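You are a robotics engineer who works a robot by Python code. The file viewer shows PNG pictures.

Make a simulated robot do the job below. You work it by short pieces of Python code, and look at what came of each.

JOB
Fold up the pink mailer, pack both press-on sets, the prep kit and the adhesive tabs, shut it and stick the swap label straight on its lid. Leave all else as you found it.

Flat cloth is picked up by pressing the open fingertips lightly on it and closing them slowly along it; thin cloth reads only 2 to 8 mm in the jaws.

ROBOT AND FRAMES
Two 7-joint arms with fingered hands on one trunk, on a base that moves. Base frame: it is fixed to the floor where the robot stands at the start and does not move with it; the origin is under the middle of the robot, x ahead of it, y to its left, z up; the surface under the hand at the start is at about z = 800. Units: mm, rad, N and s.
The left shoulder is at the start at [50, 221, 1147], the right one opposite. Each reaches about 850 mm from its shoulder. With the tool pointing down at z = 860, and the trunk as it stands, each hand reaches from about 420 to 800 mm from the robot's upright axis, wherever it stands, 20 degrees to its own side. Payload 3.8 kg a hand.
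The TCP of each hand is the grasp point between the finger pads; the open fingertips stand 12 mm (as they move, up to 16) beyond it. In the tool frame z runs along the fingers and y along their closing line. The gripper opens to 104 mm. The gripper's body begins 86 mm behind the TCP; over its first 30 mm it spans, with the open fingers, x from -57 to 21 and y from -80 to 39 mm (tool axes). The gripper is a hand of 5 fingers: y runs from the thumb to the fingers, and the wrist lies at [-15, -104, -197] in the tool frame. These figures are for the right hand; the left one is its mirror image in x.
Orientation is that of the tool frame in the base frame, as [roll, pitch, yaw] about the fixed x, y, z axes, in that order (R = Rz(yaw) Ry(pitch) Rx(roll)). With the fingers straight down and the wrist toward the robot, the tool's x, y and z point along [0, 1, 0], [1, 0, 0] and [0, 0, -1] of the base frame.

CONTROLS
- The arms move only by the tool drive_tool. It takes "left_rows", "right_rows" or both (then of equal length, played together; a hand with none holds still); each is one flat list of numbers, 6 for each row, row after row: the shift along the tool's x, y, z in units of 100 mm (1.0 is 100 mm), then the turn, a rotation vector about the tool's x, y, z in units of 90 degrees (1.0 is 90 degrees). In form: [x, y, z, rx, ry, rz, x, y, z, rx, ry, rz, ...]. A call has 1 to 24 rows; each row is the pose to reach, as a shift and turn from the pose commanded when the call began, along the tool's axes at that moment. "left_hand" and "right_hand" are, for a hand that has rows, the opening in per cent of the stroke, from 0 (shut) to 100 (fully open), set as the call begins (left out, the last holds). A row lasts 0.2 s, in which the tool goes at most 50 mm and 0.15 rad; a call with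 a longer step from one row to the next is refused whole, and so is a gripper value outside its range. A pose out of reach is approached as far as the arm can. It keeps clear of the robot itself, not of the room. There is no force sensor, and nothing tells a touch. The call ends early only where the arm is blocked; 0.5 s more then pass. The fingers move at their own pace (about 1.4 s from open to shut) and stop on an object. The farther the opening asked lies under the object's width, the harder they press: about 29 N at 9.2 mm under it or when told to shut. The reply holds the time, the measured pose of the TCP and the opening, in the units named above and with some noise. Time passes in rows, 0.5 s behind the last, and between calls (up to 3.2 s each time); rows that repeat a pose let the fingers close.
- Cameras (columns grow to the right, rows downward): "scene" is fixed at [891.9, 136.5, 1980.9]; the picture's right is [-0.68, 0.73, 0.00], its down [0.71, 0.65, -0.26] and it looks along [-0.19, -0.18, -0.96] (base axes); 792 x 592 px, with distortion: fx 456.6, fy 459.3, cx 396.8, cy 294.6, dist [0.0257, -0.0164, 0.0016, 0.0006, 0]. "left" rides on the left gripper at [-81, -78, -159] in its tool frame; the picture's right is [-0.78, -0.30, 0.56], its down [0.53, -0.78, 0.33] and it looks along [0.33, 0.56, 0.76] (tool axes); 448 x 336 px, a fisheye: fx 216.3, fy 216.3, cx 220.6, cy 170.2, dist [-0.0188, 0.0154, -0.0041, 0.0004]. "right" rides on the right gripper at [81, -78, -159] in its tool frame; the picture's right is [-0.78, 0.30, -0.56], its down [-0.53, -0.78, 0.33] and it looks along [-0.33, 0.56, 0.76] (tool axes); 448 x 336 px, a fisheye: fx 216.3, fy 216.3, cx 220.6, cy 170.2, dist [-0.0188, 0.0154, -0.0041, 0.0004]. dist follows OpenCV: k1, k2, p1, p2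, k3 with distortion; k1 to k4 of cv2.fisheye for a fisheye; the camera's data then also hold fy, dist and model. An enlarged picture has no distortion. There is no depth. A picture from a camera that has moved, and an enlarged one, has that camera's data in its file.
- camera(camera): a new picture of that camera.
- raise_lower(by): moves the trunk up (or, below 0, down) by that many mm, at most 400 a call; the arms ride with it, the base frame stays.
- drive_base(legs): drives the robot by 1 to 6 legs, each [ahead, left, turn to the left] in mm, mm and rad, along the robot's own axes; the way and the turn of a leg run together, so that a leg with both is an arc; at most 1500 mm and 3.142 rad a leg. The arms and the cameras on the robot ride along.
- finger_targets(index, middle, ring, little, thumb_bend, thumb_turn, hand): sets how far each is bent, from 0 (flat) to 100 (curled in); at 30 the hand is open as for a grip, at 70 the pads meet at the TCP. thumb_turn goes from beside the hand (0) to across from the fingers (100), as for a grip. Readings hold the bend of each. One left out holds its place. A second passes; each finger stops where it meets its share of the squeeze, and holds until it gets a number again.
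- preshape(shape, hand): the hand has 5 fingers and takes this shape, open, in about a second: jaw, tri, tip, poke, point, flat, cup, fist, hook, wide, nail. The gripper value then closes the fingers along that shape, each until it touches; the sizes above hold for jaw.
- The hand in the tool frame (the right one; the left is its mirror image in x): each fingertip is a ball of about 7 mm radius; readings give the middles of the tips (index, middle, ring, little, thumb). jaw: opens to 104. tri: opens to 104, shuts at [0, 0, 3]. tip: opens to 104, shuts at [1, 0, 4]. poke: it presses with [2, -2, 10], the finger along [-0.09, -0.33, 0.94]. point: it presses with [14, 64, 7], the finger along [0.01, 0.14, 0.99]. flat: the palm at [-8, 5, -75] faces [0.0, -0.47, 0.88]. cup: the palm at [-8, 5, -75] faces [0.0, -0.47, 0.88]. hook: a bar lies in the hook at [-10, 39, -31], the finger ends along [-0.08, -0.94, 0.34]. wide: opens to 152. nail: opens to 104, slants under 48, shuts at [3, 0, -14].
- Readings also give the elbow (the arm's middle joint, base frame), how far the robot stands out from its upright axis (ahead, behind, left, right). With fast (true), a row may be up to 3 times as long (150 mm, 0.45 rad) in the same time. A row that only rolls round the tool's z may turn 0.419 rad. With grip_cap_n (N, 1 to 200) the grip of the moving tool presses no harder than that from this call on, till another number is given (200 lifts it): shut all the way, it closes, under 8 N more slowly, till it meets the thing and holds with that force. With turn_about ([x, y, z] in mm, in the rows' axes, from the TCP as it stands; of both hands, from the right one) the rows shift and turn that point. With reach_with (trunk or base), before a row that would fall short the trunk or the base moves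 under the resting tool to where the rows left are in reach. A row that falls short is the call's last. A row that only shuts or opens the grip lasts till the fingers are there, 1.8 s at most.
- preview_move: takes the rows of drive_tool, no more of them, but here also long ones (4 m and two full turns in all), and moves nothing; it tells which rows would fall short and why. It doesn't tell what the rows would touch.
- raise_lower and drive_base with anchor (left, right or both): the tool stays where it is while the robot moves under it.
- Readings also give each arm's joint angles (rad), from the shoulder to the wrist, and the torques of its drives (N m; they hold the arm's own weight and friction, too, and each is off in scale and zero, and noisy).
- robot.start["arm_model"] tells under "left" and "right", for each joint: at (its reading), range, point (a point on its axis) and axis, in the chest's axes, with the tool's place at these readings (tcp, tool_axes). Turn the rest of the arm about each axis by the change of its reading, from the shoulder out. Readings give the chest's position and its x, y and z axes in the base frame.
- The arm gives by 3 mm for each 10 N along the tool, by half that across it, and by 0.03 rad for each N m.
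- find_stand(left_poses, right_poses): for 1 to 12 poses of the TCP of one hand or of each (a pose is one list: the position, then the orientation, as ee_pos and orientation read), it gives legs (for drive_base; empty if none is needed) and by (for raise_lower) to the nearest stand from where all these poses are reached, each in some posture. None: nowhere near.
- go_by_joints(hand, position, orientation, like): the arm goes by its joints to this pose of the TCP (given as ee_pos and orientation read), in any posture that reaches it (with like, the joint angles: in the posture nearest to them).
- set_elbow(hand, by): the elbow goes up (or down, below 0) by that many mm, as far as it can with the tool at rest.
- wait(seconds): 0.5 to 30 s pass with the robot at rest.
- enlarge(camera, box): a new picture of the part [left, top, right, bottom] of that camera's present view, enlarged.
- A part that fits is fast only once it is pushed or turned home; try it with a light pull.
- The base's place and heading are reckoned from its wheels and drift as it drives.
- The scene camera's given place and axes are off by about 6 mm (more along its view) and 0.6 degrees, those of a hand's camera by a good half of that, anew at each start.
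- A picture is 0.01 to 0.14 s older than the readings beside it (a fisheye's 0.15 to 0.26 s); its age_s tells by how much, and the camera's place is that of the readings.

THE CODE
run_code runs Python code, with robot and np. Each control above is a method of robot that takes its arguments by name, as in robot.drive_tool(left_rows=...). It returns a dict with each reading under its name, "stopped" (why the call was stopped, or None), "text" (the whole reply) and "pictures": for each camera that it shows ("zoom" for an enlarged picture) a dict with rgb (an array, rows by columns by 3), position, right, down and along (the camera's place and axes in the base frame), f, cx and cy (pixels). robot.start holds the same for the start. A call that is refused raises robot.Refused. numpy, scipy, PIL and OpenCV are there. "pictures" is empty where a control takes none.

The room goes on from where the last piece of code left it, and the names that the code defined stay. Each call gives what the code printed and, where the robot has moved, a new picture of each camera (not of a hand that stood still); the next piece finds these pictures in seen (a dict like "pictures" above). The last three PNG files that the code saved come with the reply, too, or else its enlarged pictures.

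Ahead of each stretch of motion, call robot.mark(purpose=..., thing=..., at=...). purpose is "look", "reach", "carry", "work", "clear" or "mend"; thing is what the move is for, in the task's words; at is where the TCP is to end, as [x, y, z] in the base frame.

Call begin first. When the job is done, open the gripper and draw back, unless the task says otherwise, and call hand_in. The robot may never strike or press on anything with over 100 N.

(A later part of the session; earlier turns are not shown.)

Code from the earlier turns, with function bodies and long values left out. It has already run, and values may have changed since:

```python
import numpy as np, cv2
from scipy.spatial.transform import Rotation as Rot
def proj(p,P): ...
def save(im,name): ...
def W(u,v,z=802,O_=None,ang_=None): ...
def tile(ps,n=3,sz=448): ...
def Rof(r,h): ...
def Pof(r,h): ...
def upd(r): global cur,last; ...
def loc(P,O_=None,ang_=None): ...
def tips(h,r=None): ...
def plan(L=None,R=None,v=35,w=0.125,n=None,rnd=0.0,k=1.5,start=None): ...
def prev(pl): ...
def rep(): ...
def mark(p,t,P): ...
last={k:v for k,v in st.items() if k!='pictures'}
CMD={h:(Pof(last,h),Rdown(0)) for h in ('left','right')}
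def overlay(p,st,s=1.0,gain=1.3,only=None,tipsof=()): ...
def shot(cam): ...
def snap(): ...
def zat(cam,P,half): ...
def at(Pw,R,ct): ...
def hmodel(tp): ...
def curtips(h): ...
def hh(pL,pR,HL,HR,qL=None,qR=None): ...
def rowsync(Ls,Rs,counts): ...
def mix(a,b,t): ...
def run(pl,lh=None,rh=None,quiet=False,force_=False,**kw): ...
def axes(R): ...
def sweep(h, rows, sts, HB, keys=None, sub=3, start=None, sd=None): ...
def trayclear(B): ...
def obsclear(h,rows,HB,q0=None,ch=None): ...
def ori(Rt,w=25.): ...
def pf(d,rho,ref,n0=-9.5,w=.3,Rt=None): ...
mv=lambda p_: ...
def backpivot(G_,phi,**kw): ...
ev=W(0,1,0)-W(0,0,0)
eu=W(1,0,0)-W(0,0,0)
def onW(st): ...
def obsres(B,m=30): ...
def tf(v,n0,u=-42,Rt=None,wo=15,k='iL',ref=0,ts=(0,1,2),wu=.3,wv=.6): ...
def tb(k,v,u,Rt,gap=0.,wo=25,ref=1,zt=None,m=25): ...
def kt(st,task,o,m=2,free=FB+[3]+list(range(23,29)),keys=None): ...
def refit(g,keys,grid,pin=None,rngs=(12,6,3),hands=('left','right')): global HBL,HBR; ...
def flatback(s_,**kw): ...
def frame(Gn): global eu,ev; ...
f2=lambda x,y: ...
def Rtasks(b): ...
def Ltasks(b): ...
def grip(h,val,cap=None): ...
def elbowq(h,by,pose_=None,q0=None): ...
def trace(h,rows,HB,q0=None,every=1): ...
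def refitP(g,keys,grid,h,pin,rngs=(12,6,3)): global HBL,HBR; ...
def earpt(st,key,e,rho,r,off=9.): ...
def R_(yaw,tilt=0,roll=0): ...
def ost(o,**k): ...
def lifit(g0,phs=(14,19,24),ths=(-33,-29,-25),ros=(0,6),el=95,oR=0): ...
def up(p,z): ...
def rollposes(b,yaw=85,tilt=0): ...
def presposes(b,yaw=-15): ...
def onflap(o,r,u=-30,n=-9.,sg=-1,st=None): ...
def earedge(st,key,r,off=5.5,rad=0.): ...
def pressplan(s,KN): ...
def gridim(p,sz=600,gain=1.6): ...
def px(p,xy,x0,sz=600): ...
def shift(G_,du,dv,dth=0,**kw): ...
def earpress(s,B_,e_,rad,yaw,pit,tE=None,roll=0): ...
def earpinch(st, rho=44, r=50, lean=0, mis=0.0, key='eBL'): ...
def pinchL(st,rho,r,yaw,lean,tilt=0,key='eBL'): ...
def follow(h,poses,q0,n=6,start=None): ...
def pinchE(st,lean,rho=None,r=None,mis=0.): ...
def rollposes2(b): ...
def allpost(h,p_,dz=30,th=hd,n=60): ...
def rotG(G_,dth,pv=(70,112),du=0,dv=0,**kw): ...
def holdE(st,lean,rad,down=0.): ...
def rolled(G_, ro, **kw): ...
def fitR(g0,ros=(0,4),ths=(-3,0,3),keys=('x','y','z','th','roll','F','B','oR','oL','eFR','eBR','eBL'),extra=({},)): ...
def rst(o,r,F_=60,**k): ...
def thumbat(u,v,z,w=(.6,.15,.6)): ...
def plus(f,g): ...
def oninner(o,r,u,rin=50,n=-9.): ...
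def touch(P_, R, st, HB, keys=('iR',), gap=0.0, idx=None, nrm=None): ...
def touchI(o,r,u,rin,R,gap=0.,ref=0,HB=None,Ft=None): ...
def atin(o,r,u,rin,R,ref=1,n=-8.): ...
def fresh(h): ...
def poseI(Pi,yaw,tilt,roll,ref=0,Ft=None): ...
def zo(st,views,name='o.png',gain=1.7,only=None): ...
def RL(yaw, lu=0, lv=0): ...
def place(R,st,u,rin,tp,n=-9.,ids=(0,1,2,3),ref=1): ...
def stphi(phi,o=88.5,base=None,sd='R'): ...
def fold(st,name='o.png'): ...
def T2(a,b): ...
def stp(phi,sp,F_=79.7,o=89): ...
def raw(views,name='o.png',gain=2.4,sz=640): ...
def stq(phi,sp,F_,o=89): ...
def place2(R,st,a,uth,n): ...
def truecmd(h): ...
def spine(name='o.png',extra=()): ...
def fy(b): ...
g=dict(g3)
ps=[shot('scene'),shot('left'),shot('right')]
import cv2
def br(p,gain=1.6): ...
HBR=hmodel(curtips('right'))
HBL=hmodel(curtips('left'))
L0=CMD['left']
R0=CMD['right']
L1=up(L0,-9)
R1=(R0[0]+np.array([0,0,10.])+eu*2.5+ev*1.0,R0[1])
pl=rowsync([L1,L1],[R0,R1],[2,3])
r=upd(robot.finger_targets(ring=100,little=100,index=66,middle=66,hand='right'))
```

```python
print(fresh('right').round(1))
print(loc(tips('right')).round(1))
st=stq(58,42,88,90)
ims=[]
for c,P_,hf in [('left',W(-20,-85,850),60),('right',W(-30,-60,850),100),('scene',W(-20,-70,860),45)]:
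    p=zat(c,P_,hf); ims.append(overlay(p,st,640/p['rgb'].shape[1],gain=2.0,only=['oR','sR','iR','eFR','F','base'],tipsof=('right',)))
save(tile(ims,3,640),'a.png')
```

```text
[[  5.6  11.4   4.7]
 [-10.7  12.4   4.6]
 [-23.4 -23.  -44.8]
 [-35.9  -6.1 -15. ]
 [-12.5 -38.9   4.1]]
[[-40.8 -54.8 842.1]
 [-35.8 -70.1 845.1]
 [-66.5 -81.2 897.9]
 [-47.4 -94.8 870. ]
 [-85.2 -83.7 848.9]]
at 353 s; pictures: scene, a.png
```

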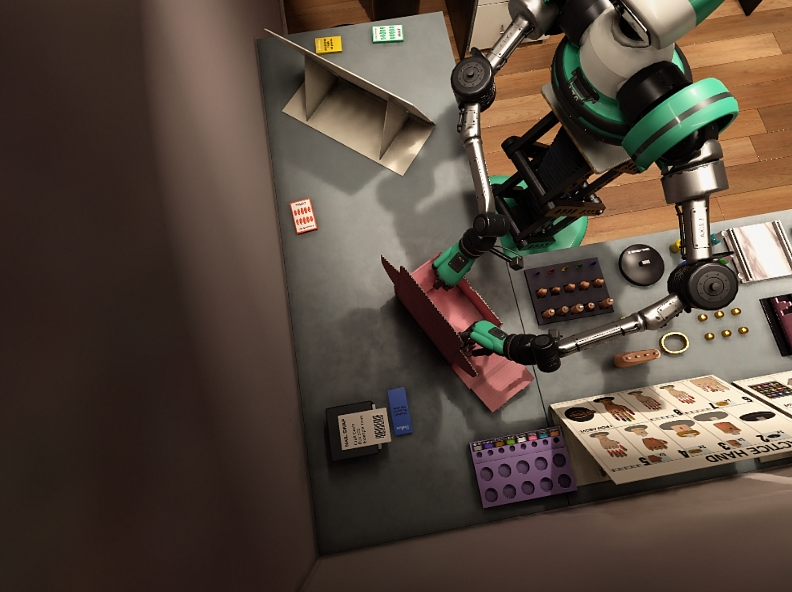

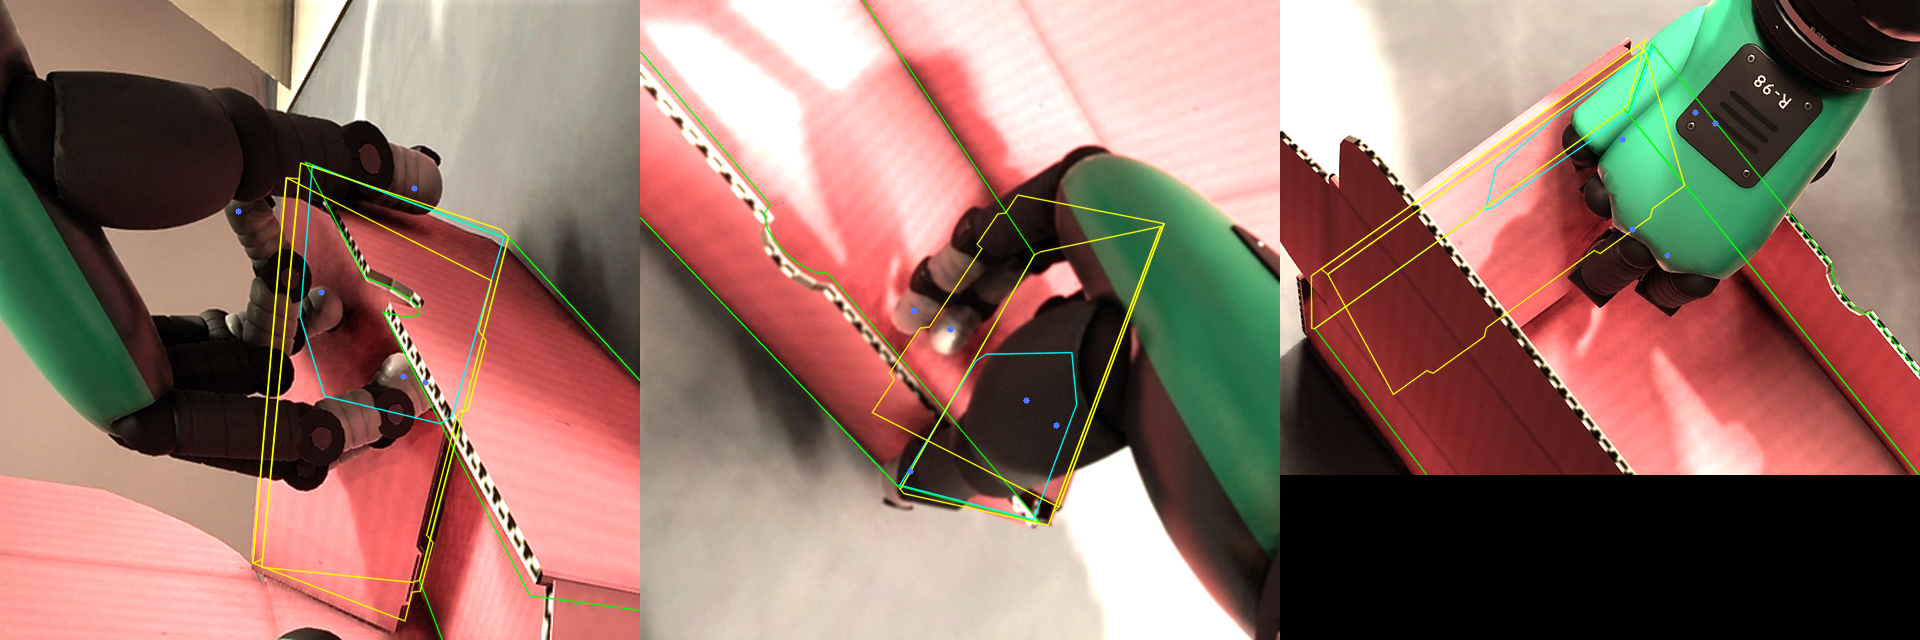

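```python
r=upd(robot.wait(seconds=1.0))
print(r['right_bend'],r['right_fingertips']); rep()
print(loc(tips('right')).round(1))
pL=zat('left',W(-35,-85,875),36); pS=zat('scene',W(-20,-85,890),22); pR=zat('right',W(-30,-85,880),50)
def gridim(p,gain=2.4,sz=900):
    s=sz/p['rgb'].shape[1]
    im=cv2.resize(np.clip(p['rgb']*float(gain),0,255).astype('uint8'),None,fx=s,fy=s,interpolation=cv2.INTER_CUBIC); return im,s
im,s=gridim(pL,3.0)
# tool-frame grid on the plane x=-25
Pm,Rm=Pof(last,'right'),Rof(last,'right')
for y in range(-30,51,10):
    for z in range(-80,11,10):
        uv=(proj(pL,Pm+Rm@np.array([-25,y,z]))[0]+.5)*s-.5
        cv2.circle(im,(int(uv[0]),int(uv[1])),2,(0,255,0),-1)
        if y==50 or z==-80 or (y==0 and z==0): cv2.putText(im,'%d,%d'%(y,z),(int(uv[0])+3,int(uv[1])),0,0.4,(0,255,0),1)
for t in tips('right'):
    uv=(proj(pL,t)[0]+.5)*s-.5; cv2.circle(im,(int(uv[0]),int(uv[1])),4,(80,120,255),-1)
save(im,'a.png')
```

```text
[66.0, 66.0, 96.0, 77.0, 34.0, 100.0] [[5.8, 11.8, 3.9], [-11.6, 11.3, 4.2], [-23.9, -15.9, -55.9], [-33.9, -9.7, -18.6], [-11.8, -36.3, 5.4]]
L loc [ 17.3 109.2 835.3] dev [-1.1 -0.7  6.3] drot [-0.  -0.6  0.1] open 0.0 q [ 0.7   1.22 -0.84  1.45  2.04 -0.77 -1.9 ] elb [ 291.  411. 1090.]
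R loc [-50.4 -62.2 848. ] dev [ 0.6 -0.7  0.6] drot [ 0.1 -0.2 -0. ] open 37.5 q [ 1.34 -0.22 -1.57  1.06 -2.47  1.25 -2.2 ] elb [ 237. -229. 1089.]
  sign clr 77 chest [-1.4, -0.1, 1183.0] t 353.6 stopped None
[[-40.4 -54.7 842.4]
 [-36.7 -71.4 845.3]
 [-59.2 -78.3 908.1]
 [-51.4 -93.4 872.9]
 [-82.8 -83.  846.9]]
at 354 s; pictures: scene, a.png
```

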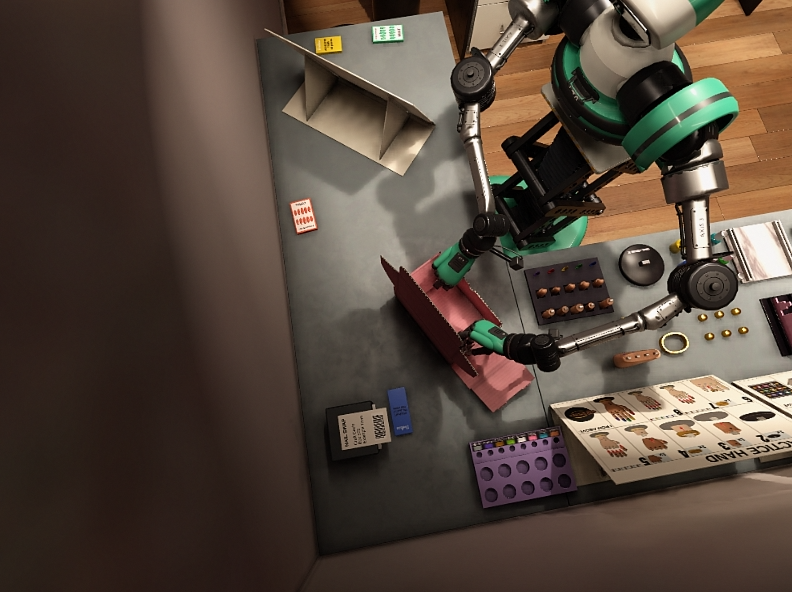

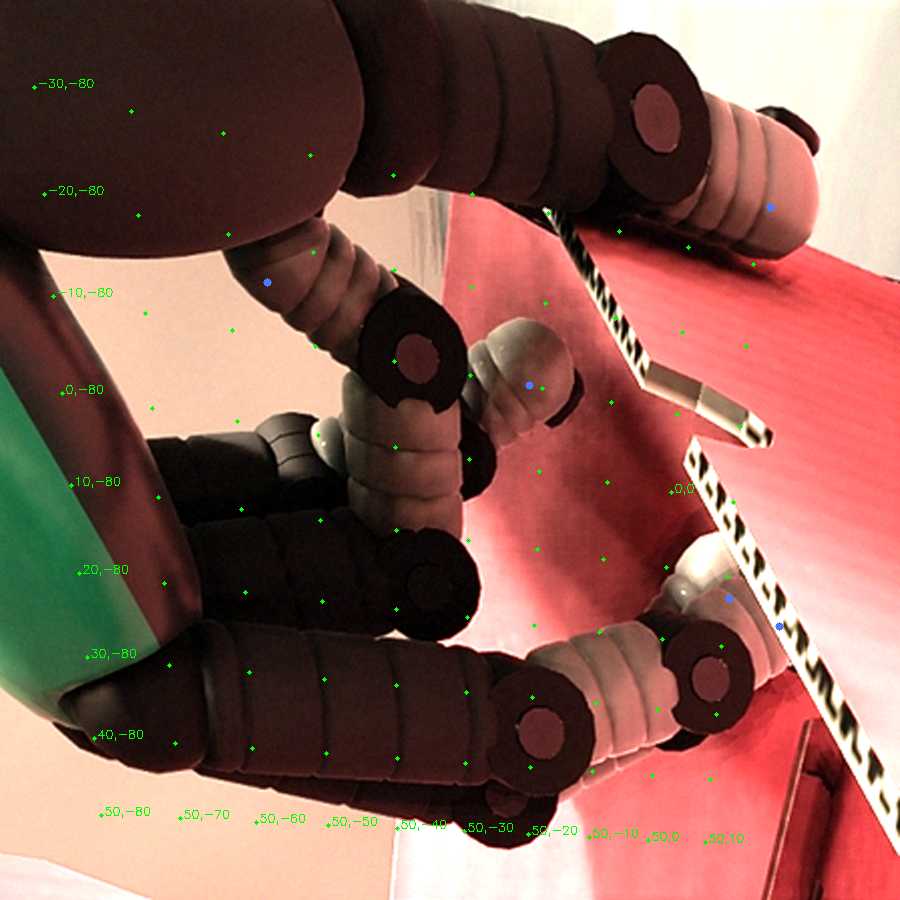

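```python
g0=dict(g,F=89,sR=42,iR=108)
g1=refit(g0,['x','y','th','B','F','oL','eFL','lid'],{'th':[-12,-10.5,-9,-7.5],'F':[86,90]})
print({k:round(v,1) for k,v in g1.items()})
zo(g1,[('left',W(-20,-85,850),70),('right',W(-30,0,850),130),('scene',W(0,-80,860),40),('scene',W(-50,120,830),40),('left',W(-60,100,850),120),('right',W(-72,-115,870),32)],'a.png',gain=1.9)
```

```text
{'x': 611.93, 'y': 49.45, 'th': -10.11, 'B': 101.47, 'F': 88.65, 'oL': 7.5, 'eFL': 57.85, 'lid': -16.22} n 113 rms 0.61
{'x': 611.9, 'y': 49.5, 'z': 803.0, 'th': -10.1, 'F': 88.6, 'eFL': 57.8, 'eFR': 89.5, 'B': 101.5, 'eBL': 98, 'oL': 7.5, 'rL': 3, 'eBR': 89.5, 'lid': -16.2, 'oR': 90, 'rR': 118, 'dL': 0.7, 'sR': 42, 'iR': 108}
at 354 s; pictures: a.png
```

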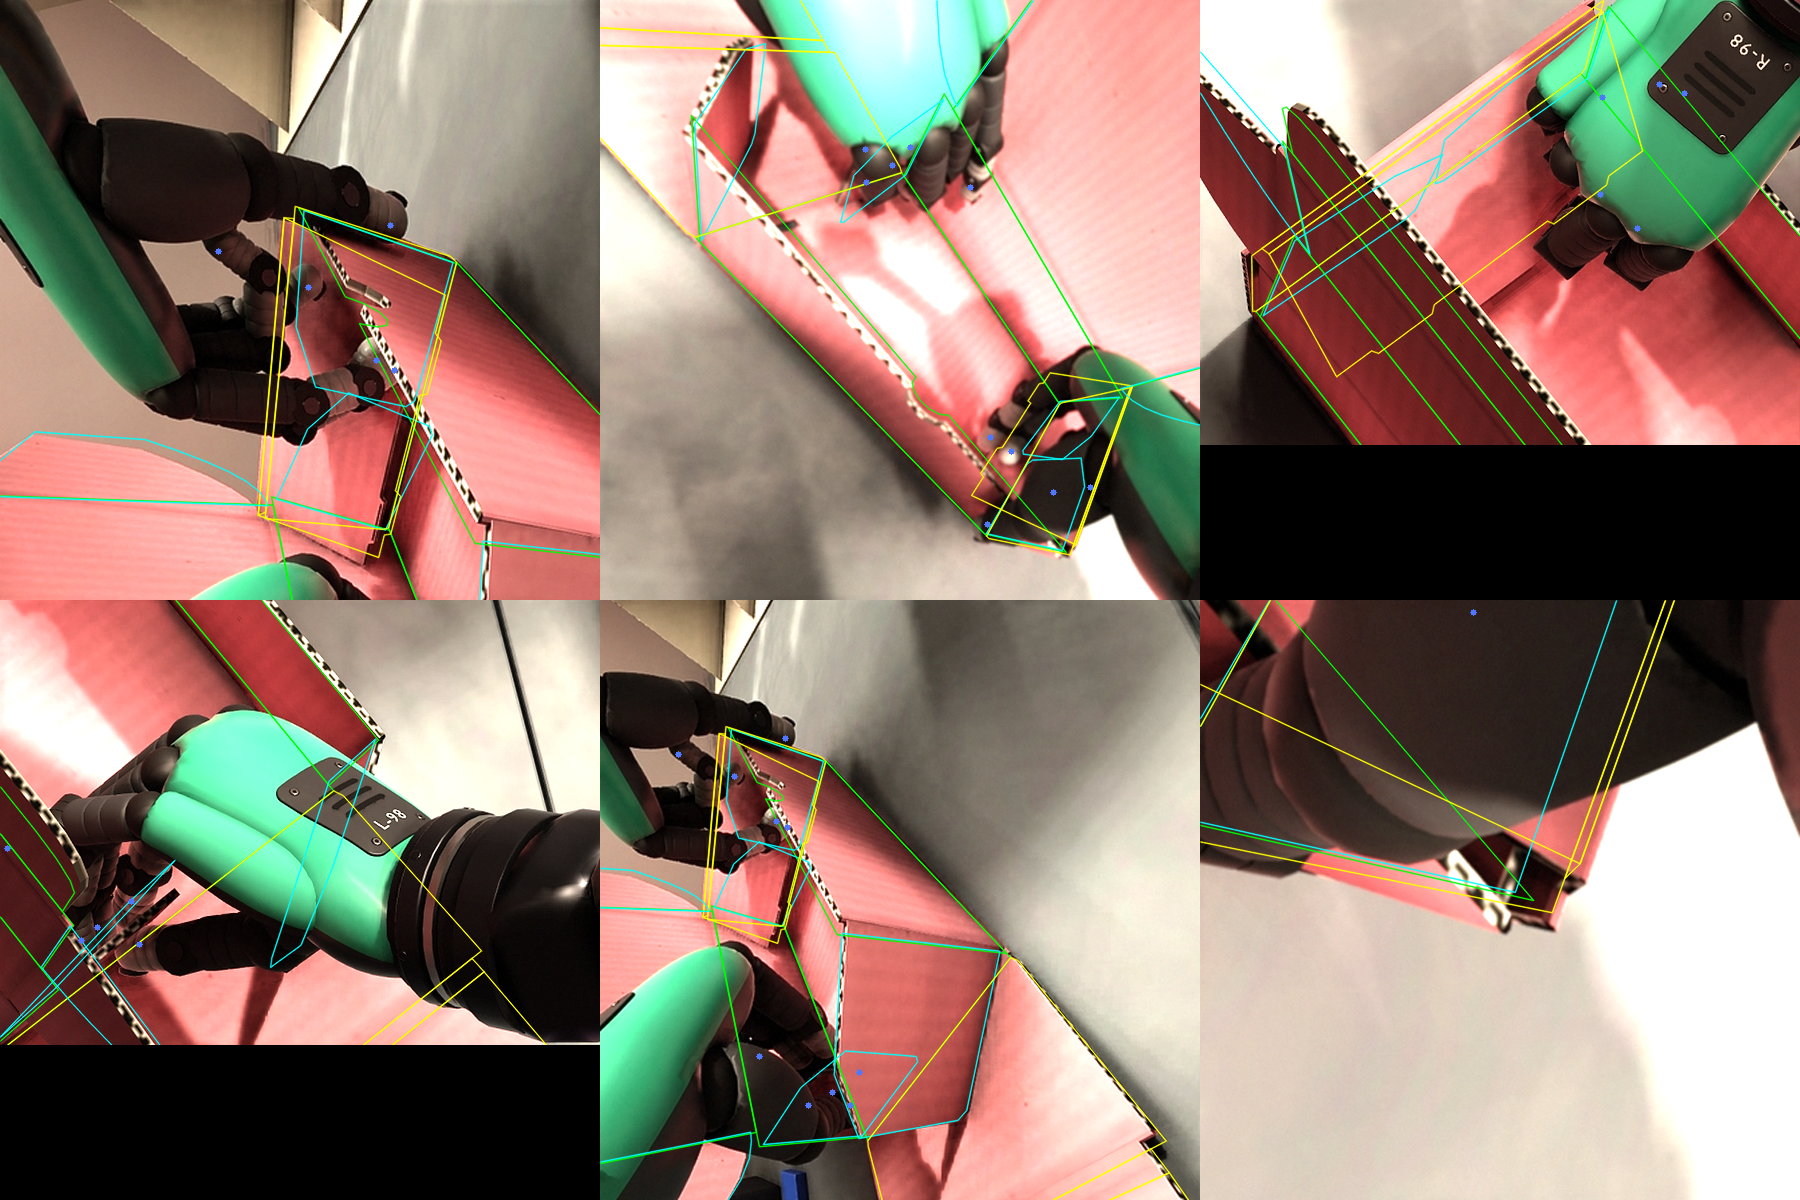

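```python
g=dict(g1,B=91,lid=-2,F=87,oR=88.5,sR=42,iR=104); frame(g)
CAP=np.array([[-24.5,-10,-37],[-25.2,3.5,-36.5],[-26,17,-36]])
def capw(p_): return loc(p_[0]+CAP@p_[1].T)
def tw(p_,tp=None): return loc(p_[0]+(curtips('right') if tp is None else tp)@p_[1].T)
print(capw(CMD['right']).round(1),tw(CMD['right']).round(1))
print(np.degrees(Rot.from_matrix(CMD['right'][1]@RL(14.2,0,-11).T).as_rotvec()).round(1))
tp=curtips('right')
Rn=RL(11,2,-10)
c0=capw(CMD['right'])[1]
A=at(W(c0[0],c0[1]-9,c0[2]+12),Rn,CAP[1]); A=(A[0]+eu*(-85.0-tw(A)[4,0]),Rn)
print(capw(A).round(1),tw(A).round(1))
pl=plan(R=[A],v=8,n=4); trace('right',pl['right'],HBR)
r=run(pl)
print(r['right_bend'],r['right_fingertips'])
```

```text
[[-57.4 -78.7 888.7]
 [-44.1 -76.5 887.5]
 [-30.8 -74.3 886.4]] [[-43.9 -52.6 841.8]
 [-40.4 -69.5 844.6]
 [-62.9 -75.8 907.6]
 [-55.3 -91.1 872.4]
 [-86.7 -80.4 846.5]]
[ 0.2  0.9 -1.2]
[[-58.3 -87.3 899.9]
 [-44.9 -85.5 899.5]
 [-31.4 -83.7 899.2]] [[-41.2 -60.9 854.3]
 [-38.4 -77.9 857.1]
 [-64.8 -84.6 918.4]
 [-55.5 -99.5 883.5]
 [-85.  -87.5 855.9]]
['77(5)', '73(5)', '70(5)', '69(5)'] [ 1.36 -0.17 -1.57  1.15 -2.52  1.27 -2.13] [ 235. -243. 1090.]
L loc [ 16.9 111.3 834.4] dev [-0.8  0.9  5.4] drot [-0.1 -0.7  0.2] open 0.0 q [ 0.7   1.22 -0.83  1.45  2.04 -0.77 -1.9 ] elb [ 290.  410. 1091.]
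R loc [-50.9 -69.2 859.8] dev [ 0.9 -1.   0.6] drot [-0.2  0.2 -0.1] open 32.9 q [ 1.36 -0.17 -1.57  1.15 -2.52  1.27 -2.13] elb [ 237. -244. 1090.]
  sign clr 68 chest [-1.1, 0.0, 1183.0] t 354.9 stopped None
[66.0, 66.0, 100.0, 77.0, 34.0, 100.0] [[5.8, 11.8, 3.9], [-11.6, 11.3, 4.2], [-25.4, -9.6, -62.7], [-33.9, -9.7, -18.6], [-10.2, -33.6, 4.7]]
at 355 s; pictures: scene, right
```

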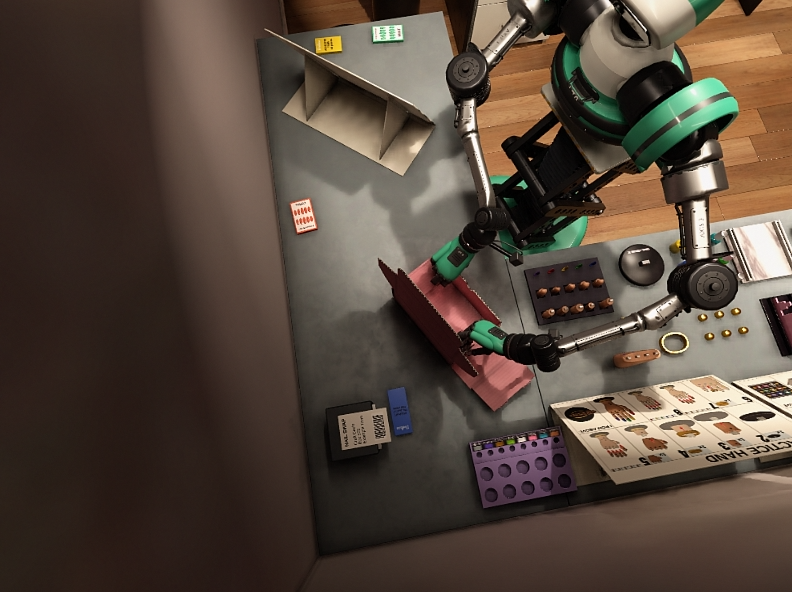

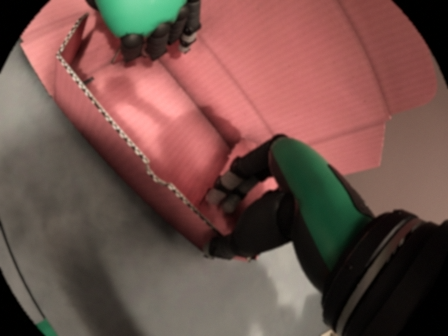

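```python
print(fresh('right').round(1))
r=upd(robot.finger_targets(little=100,hand='right'))
print(r['right_bend'],r['right_fingertips'])
g1=refit(g,['x','y','th','F','oL','eFL'],{'th':[-10,-8.5,-7,-5.5],'F':[86,90]})
print(fresh('right').round(1))
zo(g1,[('left',W(-20,-85,860),50),('right',W(-30,0,850),130),('scene',W(0,-80,860),40),('scene',W(-50,120,830),40),('left',W(-60,100,850),120),('right',W(-72,-115,870),32)],'a.png',gain=1.9)
```

```text
[[  6.1  12.2   4.1]
 [-11.1  11.8   4.2]
 [-24.9 -10.2 -63.4]
 [-34.  -10.5 -18.1]
 [-10.1 -33.2   5. ]]
[66.0, 66.0, 100.0, 82.0, 34.0, 100.0] [[5.8, 11.8, 3.9], [-11.6, 11.3, 4.2], [-25.4, -9.6, -62.7], [-30.5, -16.7, -26.6], [-9.9, -32.0, 4.0]]
{'x': 614.93, 'y': 47.5, 'th': -8.74, 'F': 87.9, 'oL': 10.38, 'eFL': 55.39} n 115 rms 0.65
[[  6.1  12.2   4.1]
 [-11.1  11.8   4.2]
 [-24.9 -10.2 -63.4]
 [-31.4 -17.4 -26.7]
 [-10.1 -32.2   5. ]]
at 356 s; pictures: scene, a.png
```

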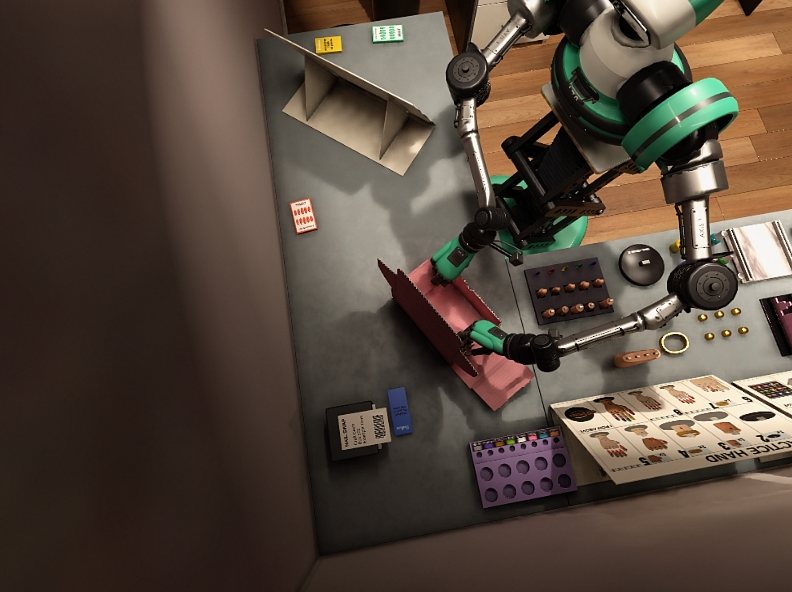

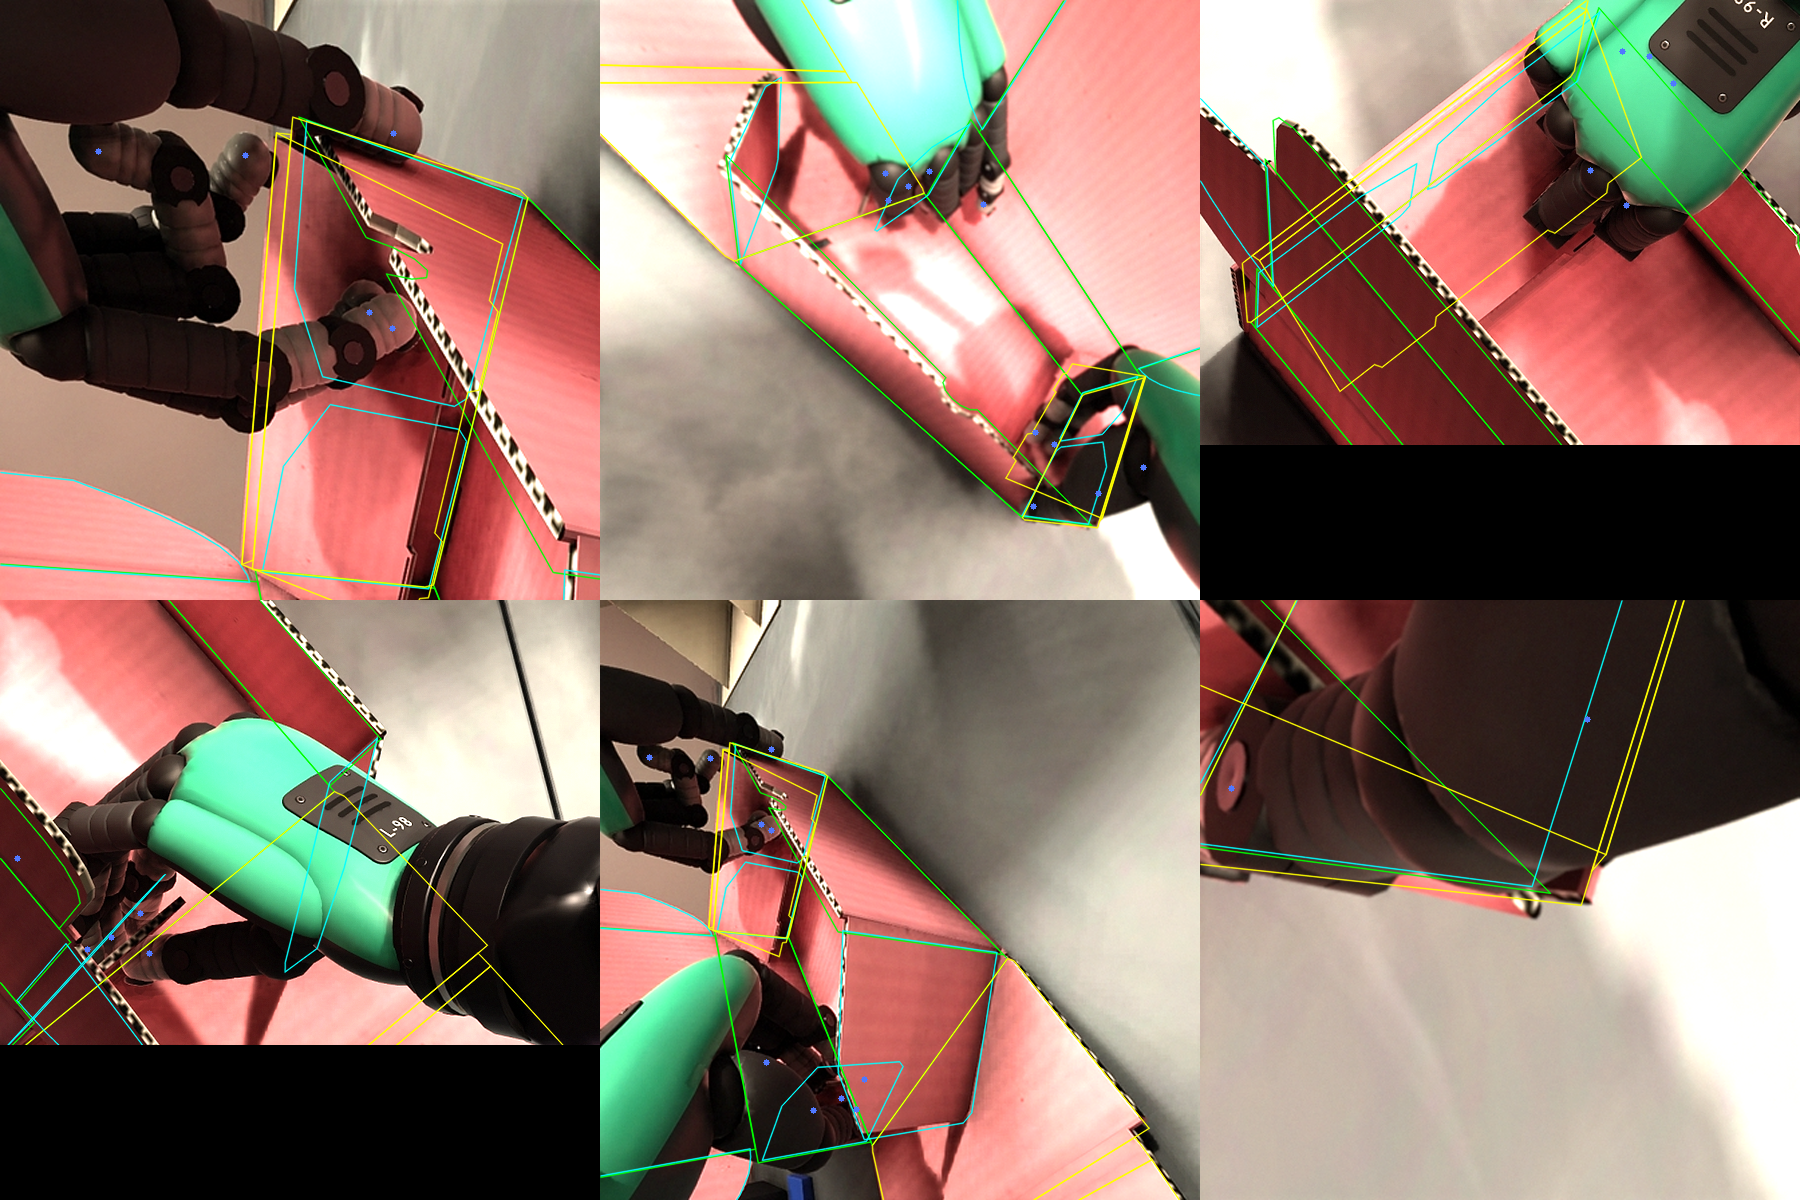

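```python
print(fresh('right').round(1))
```

```text
[[  6.1  12.2   4.1]
 [-11.1  11.8   4.2]
 [-24.9 -10.2 -63.4]
 [-31.4 -17.4 -26.7]
 [-10.1 -32.2   5. ]]
at 356 s; pictures: scene
```

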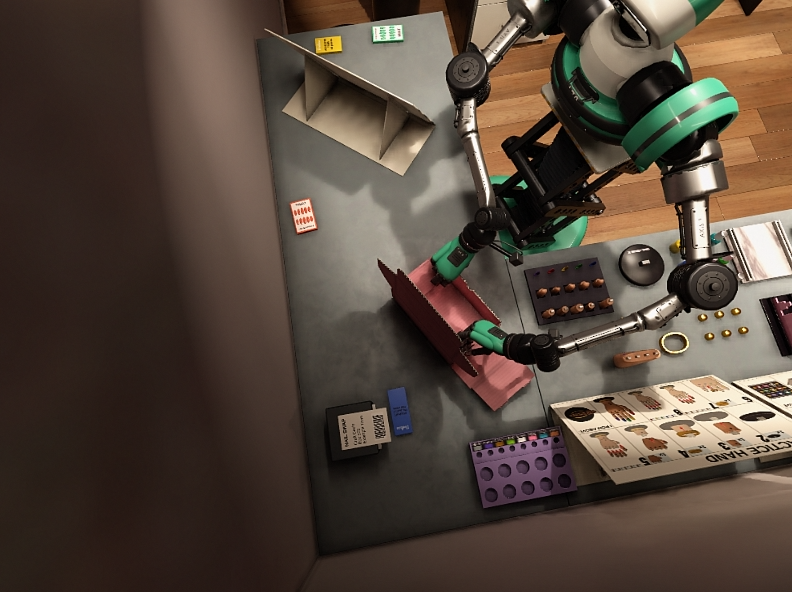

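```python
r=upd(robot.finger_targets(little=100,hand='right'))
print(r['right_bend'],r['right_fingertips']); print(r['text'][-400:])
raw([('left',W(-45,-95,890),28),('right',W(-40,-95,895),60)],'a.png',gain=3,sz=800)
print(fresh('right').round(1))
```

```text
[66.0, 66.0, 100.0, 87.0, 34.0, 100.0] [[5.8, 11.8, 3.9], [-11.4, 13.3, 4.0], [-25.4, -9.6, -62.7], [-30.9, -20.2, -41.1], [-10.1, -29.5, 5.5]]
9, -1.574, 1.154, -2.519, 1.272, -2.128]
right_joint torques: [14.33, -4.02, 5.73, 1.66, -0.77, -0.14, 0.07]
right_elbow: [237.0, -243.9, 1090.4]
trunk travel left (down, up): [-255.0, 201.0]
robot x, y, heading: [2.6, 0.9, -0.368]
stands out: [592.0, 345.0, 550.0, 331.0]
chest position: [-1.2, 0.0, 1183.0]
chest axes: [[0.9285, -0.3559, -0.106], [0.358, 0.9337, 0.0005], [0.0987, -0.0384, 0.9944]]
[[  6.1  12.2   4.1]
 [-11.1  12.8   4.2]
 [-24.9 -10.2 -63.4]
 [-30.8 -20.3 -41. ]
 [-10.2 -30.2   5. ]]
at 358 s; pictures: scene, a.png
```

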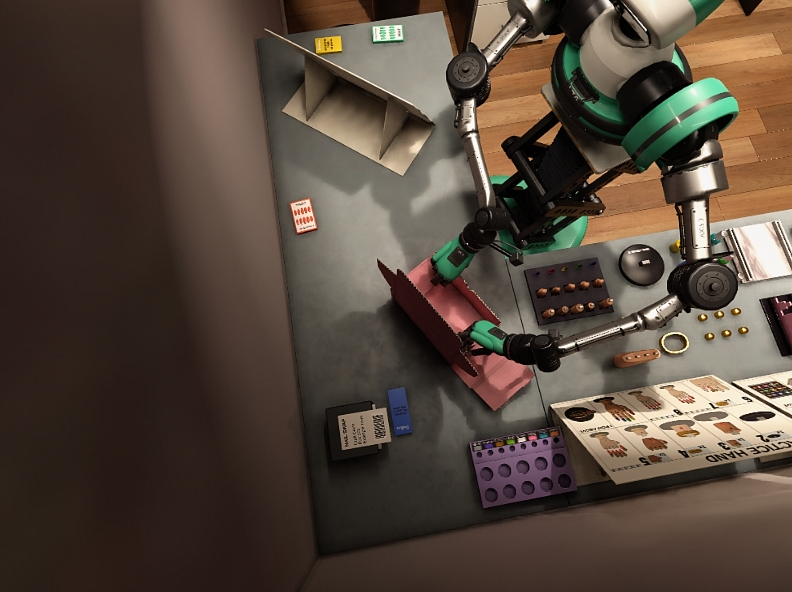

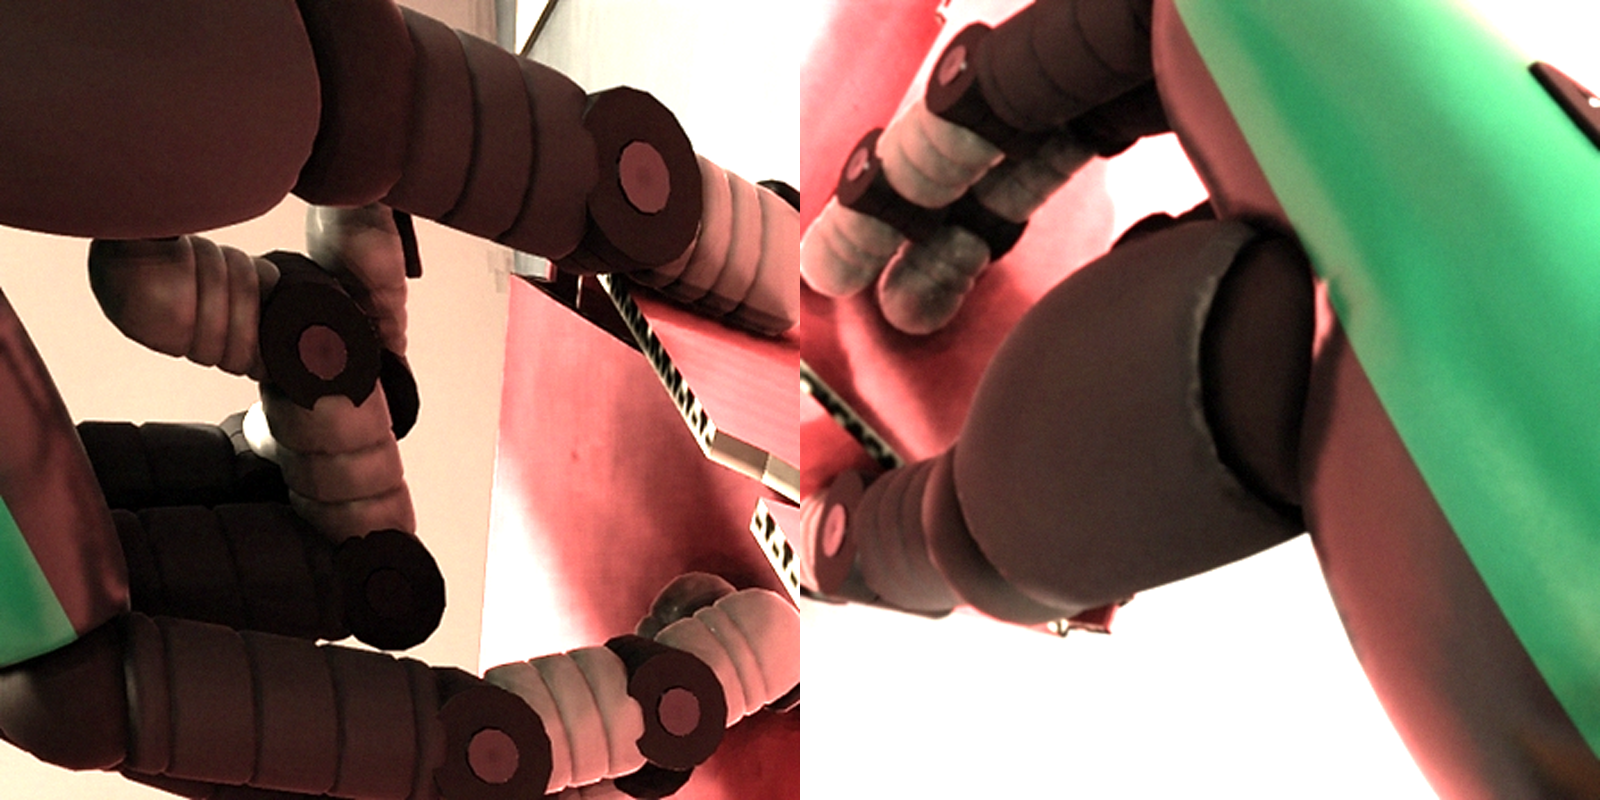

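```python
g1=refit(g1,['x','y','th','F','oL','eFL'],{'th':[-9,-8,-7],'F':[86,90]})
g=dict(g1); frame(g); tp=curtips('right')
KN=np.array([-26,17,-36.])
def kw(p_): return loc(p_[0]+p_[1]@KN)
print('now knuckle',kw(CMD['right']).round(1)); print(tw(CMD['right']).round(1))
uth=tw(CMD['right'])[4,0]
def kp(v,z,yaw,lu,lv,uth_=None,u=None):
    R=RL(yaw,lu,lv); p_=at(W(u or 0,v,z),R,KN)
    if u is None: p_=(p_[0]+eu*(uth_-tw(p_)[4,0]),R)
    return p_
A=kp(-113.5,893,8,4,4,uth-0.5)
print(kw(A).round(1)); print(tw(A).round(1))
Bp=kp(-113,880,8,4,-7,u=kw(A)[0]); print(tw(Bp).round(1))
pl=plan(R=[A],v=8,w=0.08); trace('right',pl['right'],HBR); prev(pl)
print(hh(CMD['left'],A,HBL,HBR))
# ridge seen from the scene camera, in the box frame
p=zat('scene',W(10,-114,882),16); im=overlay(p,g,900/p['rgb'].shape[1],gain=1.2,only=['oR','sR','iR'])
for v in (-120,-117,-114,-111):
    uv=(proj(p,W(25,v,882))[0]+.5)*900/p['rgb'].shape[1]-.5; cv2.circle(im,(int(uv[0]),int(uv[1])),3,(0,0,255),-1); cv2.putText(im,str(v),(int(uv[0])+5,int(uv[1])),0,0.5,(0,0,255),1)
save(im,'a.png')
```

```text
{'x': 615.61, 'y': 47.29, 'th': -8.28, 'F': 83.19, 'oL': 10.14, 'eFL': 66.91} n 109 rms 0.83
now knuckle [-38.1 -81.1 899.2]
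[[-46.8 -57.6 854. ]
 [-43.4 -74.3 857. ]
 [-65.8 -79.6 926. ]
 [-74.3 -90.9 905. ]
 [-85.9 -80.5 856. ]]
[ -40.5 -113.5  893. ]
[[ -46.9  -79.6  854.6]
 [ -43.9  -96.6  853.6]
 [ -69.4 -118.   918.2]
 [ -77.1 -123.6  894.8]
 [ -86.4 -101.3  849.4]]
[[ -46.9  -87.   835.8]
 [ -43.9 -103.9  838. ]
 [ -69.4 -112.6  905.6]
 [ -77.1 -122.6  883.7]
 [ -86.4 -109.4  834.9]]
['65(5)', '59(5)', '53(8)', '43(9)', '39(9)'] [ 1.29  0.06 -1.52  1.39 -2.57  1.11 -1.99] [ 215. -308. 1070.]
PREVIEW every row is in reach
right fingertips at the last pose, as now bent (base frame): [[557.0, -25.0, 855.0], [558.0, -42.0, 854.0], [530.0, -60.0, 918.0], [522.0, -64.0, 895.0], [515.0, -40.0, 849.0]]
('d 136 L11 R7', [-20.0, 78.0, 898.0], [-33.0, -78.0, 903.0])
at 358 s; pictures: scene, a.png
```

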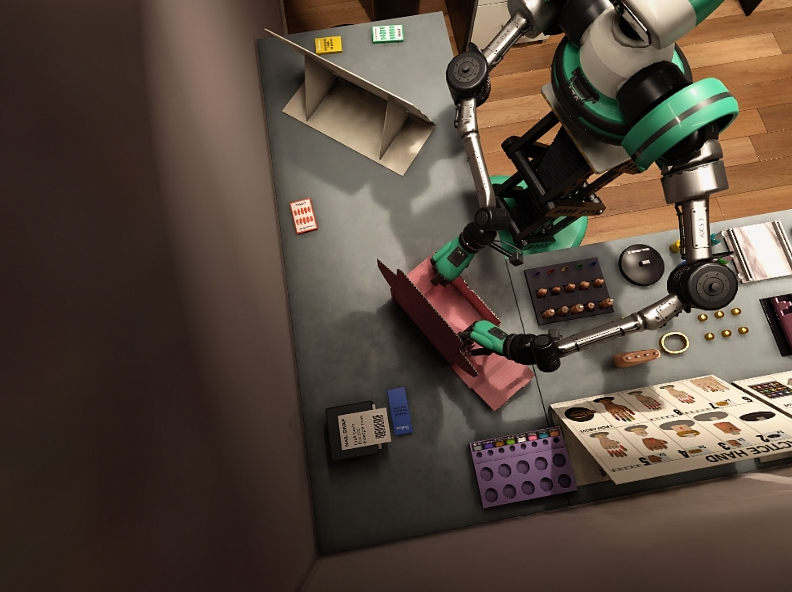

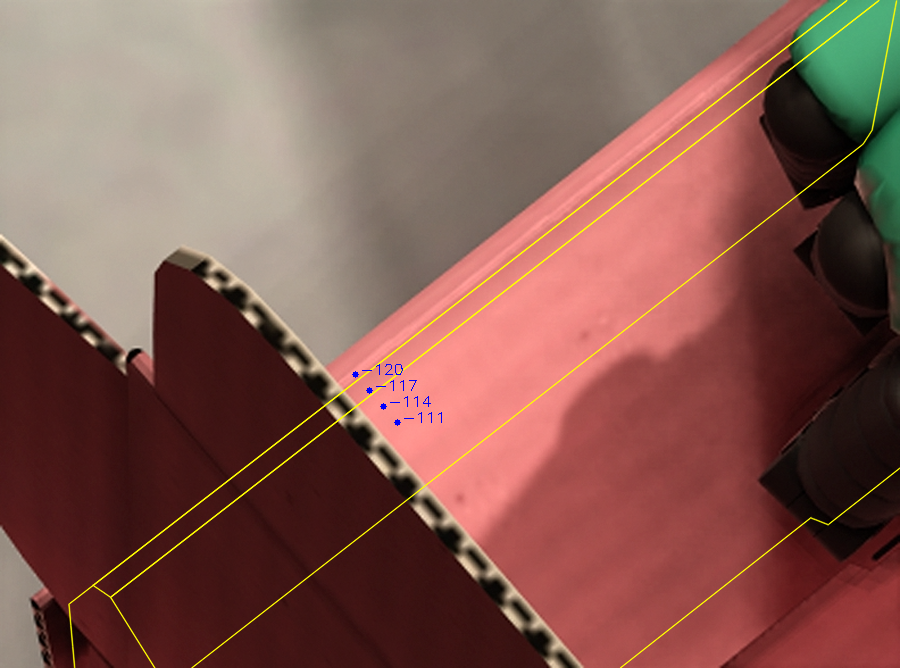

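```python
A=kp(-115.0,894,8,4,2,uth-0.3)
L2=up(CMD['left'],-4)
mark('work','pink mailer: lock the right side wall',A[0])
pl=plan(R=[A],v=7,w=0.07); n=len(pl['right'])
pl['left']=[mix(CMD['left'],L2,min(1,(i+1)/2)) for i in range(n)]
trace('right',pl['right'],HBR)
r=run(pl)
print(r['right_bend'],r['right_fingertips'])
print(loc(tips('right')).round(1), kw((Pof(last,'right'),Rof(last,'right'))).round(1))
st=stq(72,43,87,88.5)
ims=[]
for c,P_,hf in [('left',W(-30,-112,865),36),('right',W(-60,-112,865),50),('scene',W(-10,-110,880),24),('left',W(30,-110,830),36),('right',W(-30,0,850),130),('right',W(-72,-118,878),16)]:
    p=zat(c,P_,hf); im=overlay(p,st,600/p['rgb'].shape[1],gain=2.2 if c!='scene' else 1.4,only=['oR','sR','iR','F'],tipsof=('right',))
    uv=(proj(p,Pof(last,'right')+Rof(last,'right')@KN)[0]+.5)*600/p['rgb'].shape[1]-.5; cv2.circle(im,(int(uv[0]),int(uv[1])),4,(255,255,255),-1); ims.append(im)
save(tile(ims,3,600),'a.png')
```

```text
['66(5)', '61(5)', '57(5)', '51(8)', '44(9)', '41(9)'] [ 1.3   0.05 -1.53  1.38 -2.57  1.13 -2.  ] [ 217. -305. 1073.]
L loc [ 17.5 112.5 833.6] dev [0.2 1.1 8.6] drot [-0.2 -0.8  0.3] open 0.0 q [ 0.7   1.22 -0.83  1.45  2.04 -0.77 -1.9 ] elb [ 291.  413. 1094.]
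R loc [-58.7 -92.  858.5] dev [-0.5 -1.7  1. ] drot [ 0.3 -0.1  0.1] open 27.2 q [ 1.31  0.06 -1.53  1.39 -2.57  1.13 -2.  ] elb [ 221. -308. 1073.]
  sign clr 40 chest [-1.8, 0.2, 1183.0] t 359.4 stopped None
[66.0, 70.0, 100.0, 95.0, 67.0, 100.0] [[5.8, 11.8, 3.9], [-10.4, 9.2, 1.4], [-25.4, -9.6, -62.7], [-34.4, -14.3, -59.4], [-8.9, -27.2, 5.2]]
[[ -47.6  -84.5  855.7]
 [ -48.  -101.   857.5]
 [ -69.  -121.   919.5]
 [ -72.2 -130.4  915.6]
 [ -83.9 -104.3  851. ]] [ -40.8 -116.8  894.9]
at 359 s; pictures: scene, right, a.png
```

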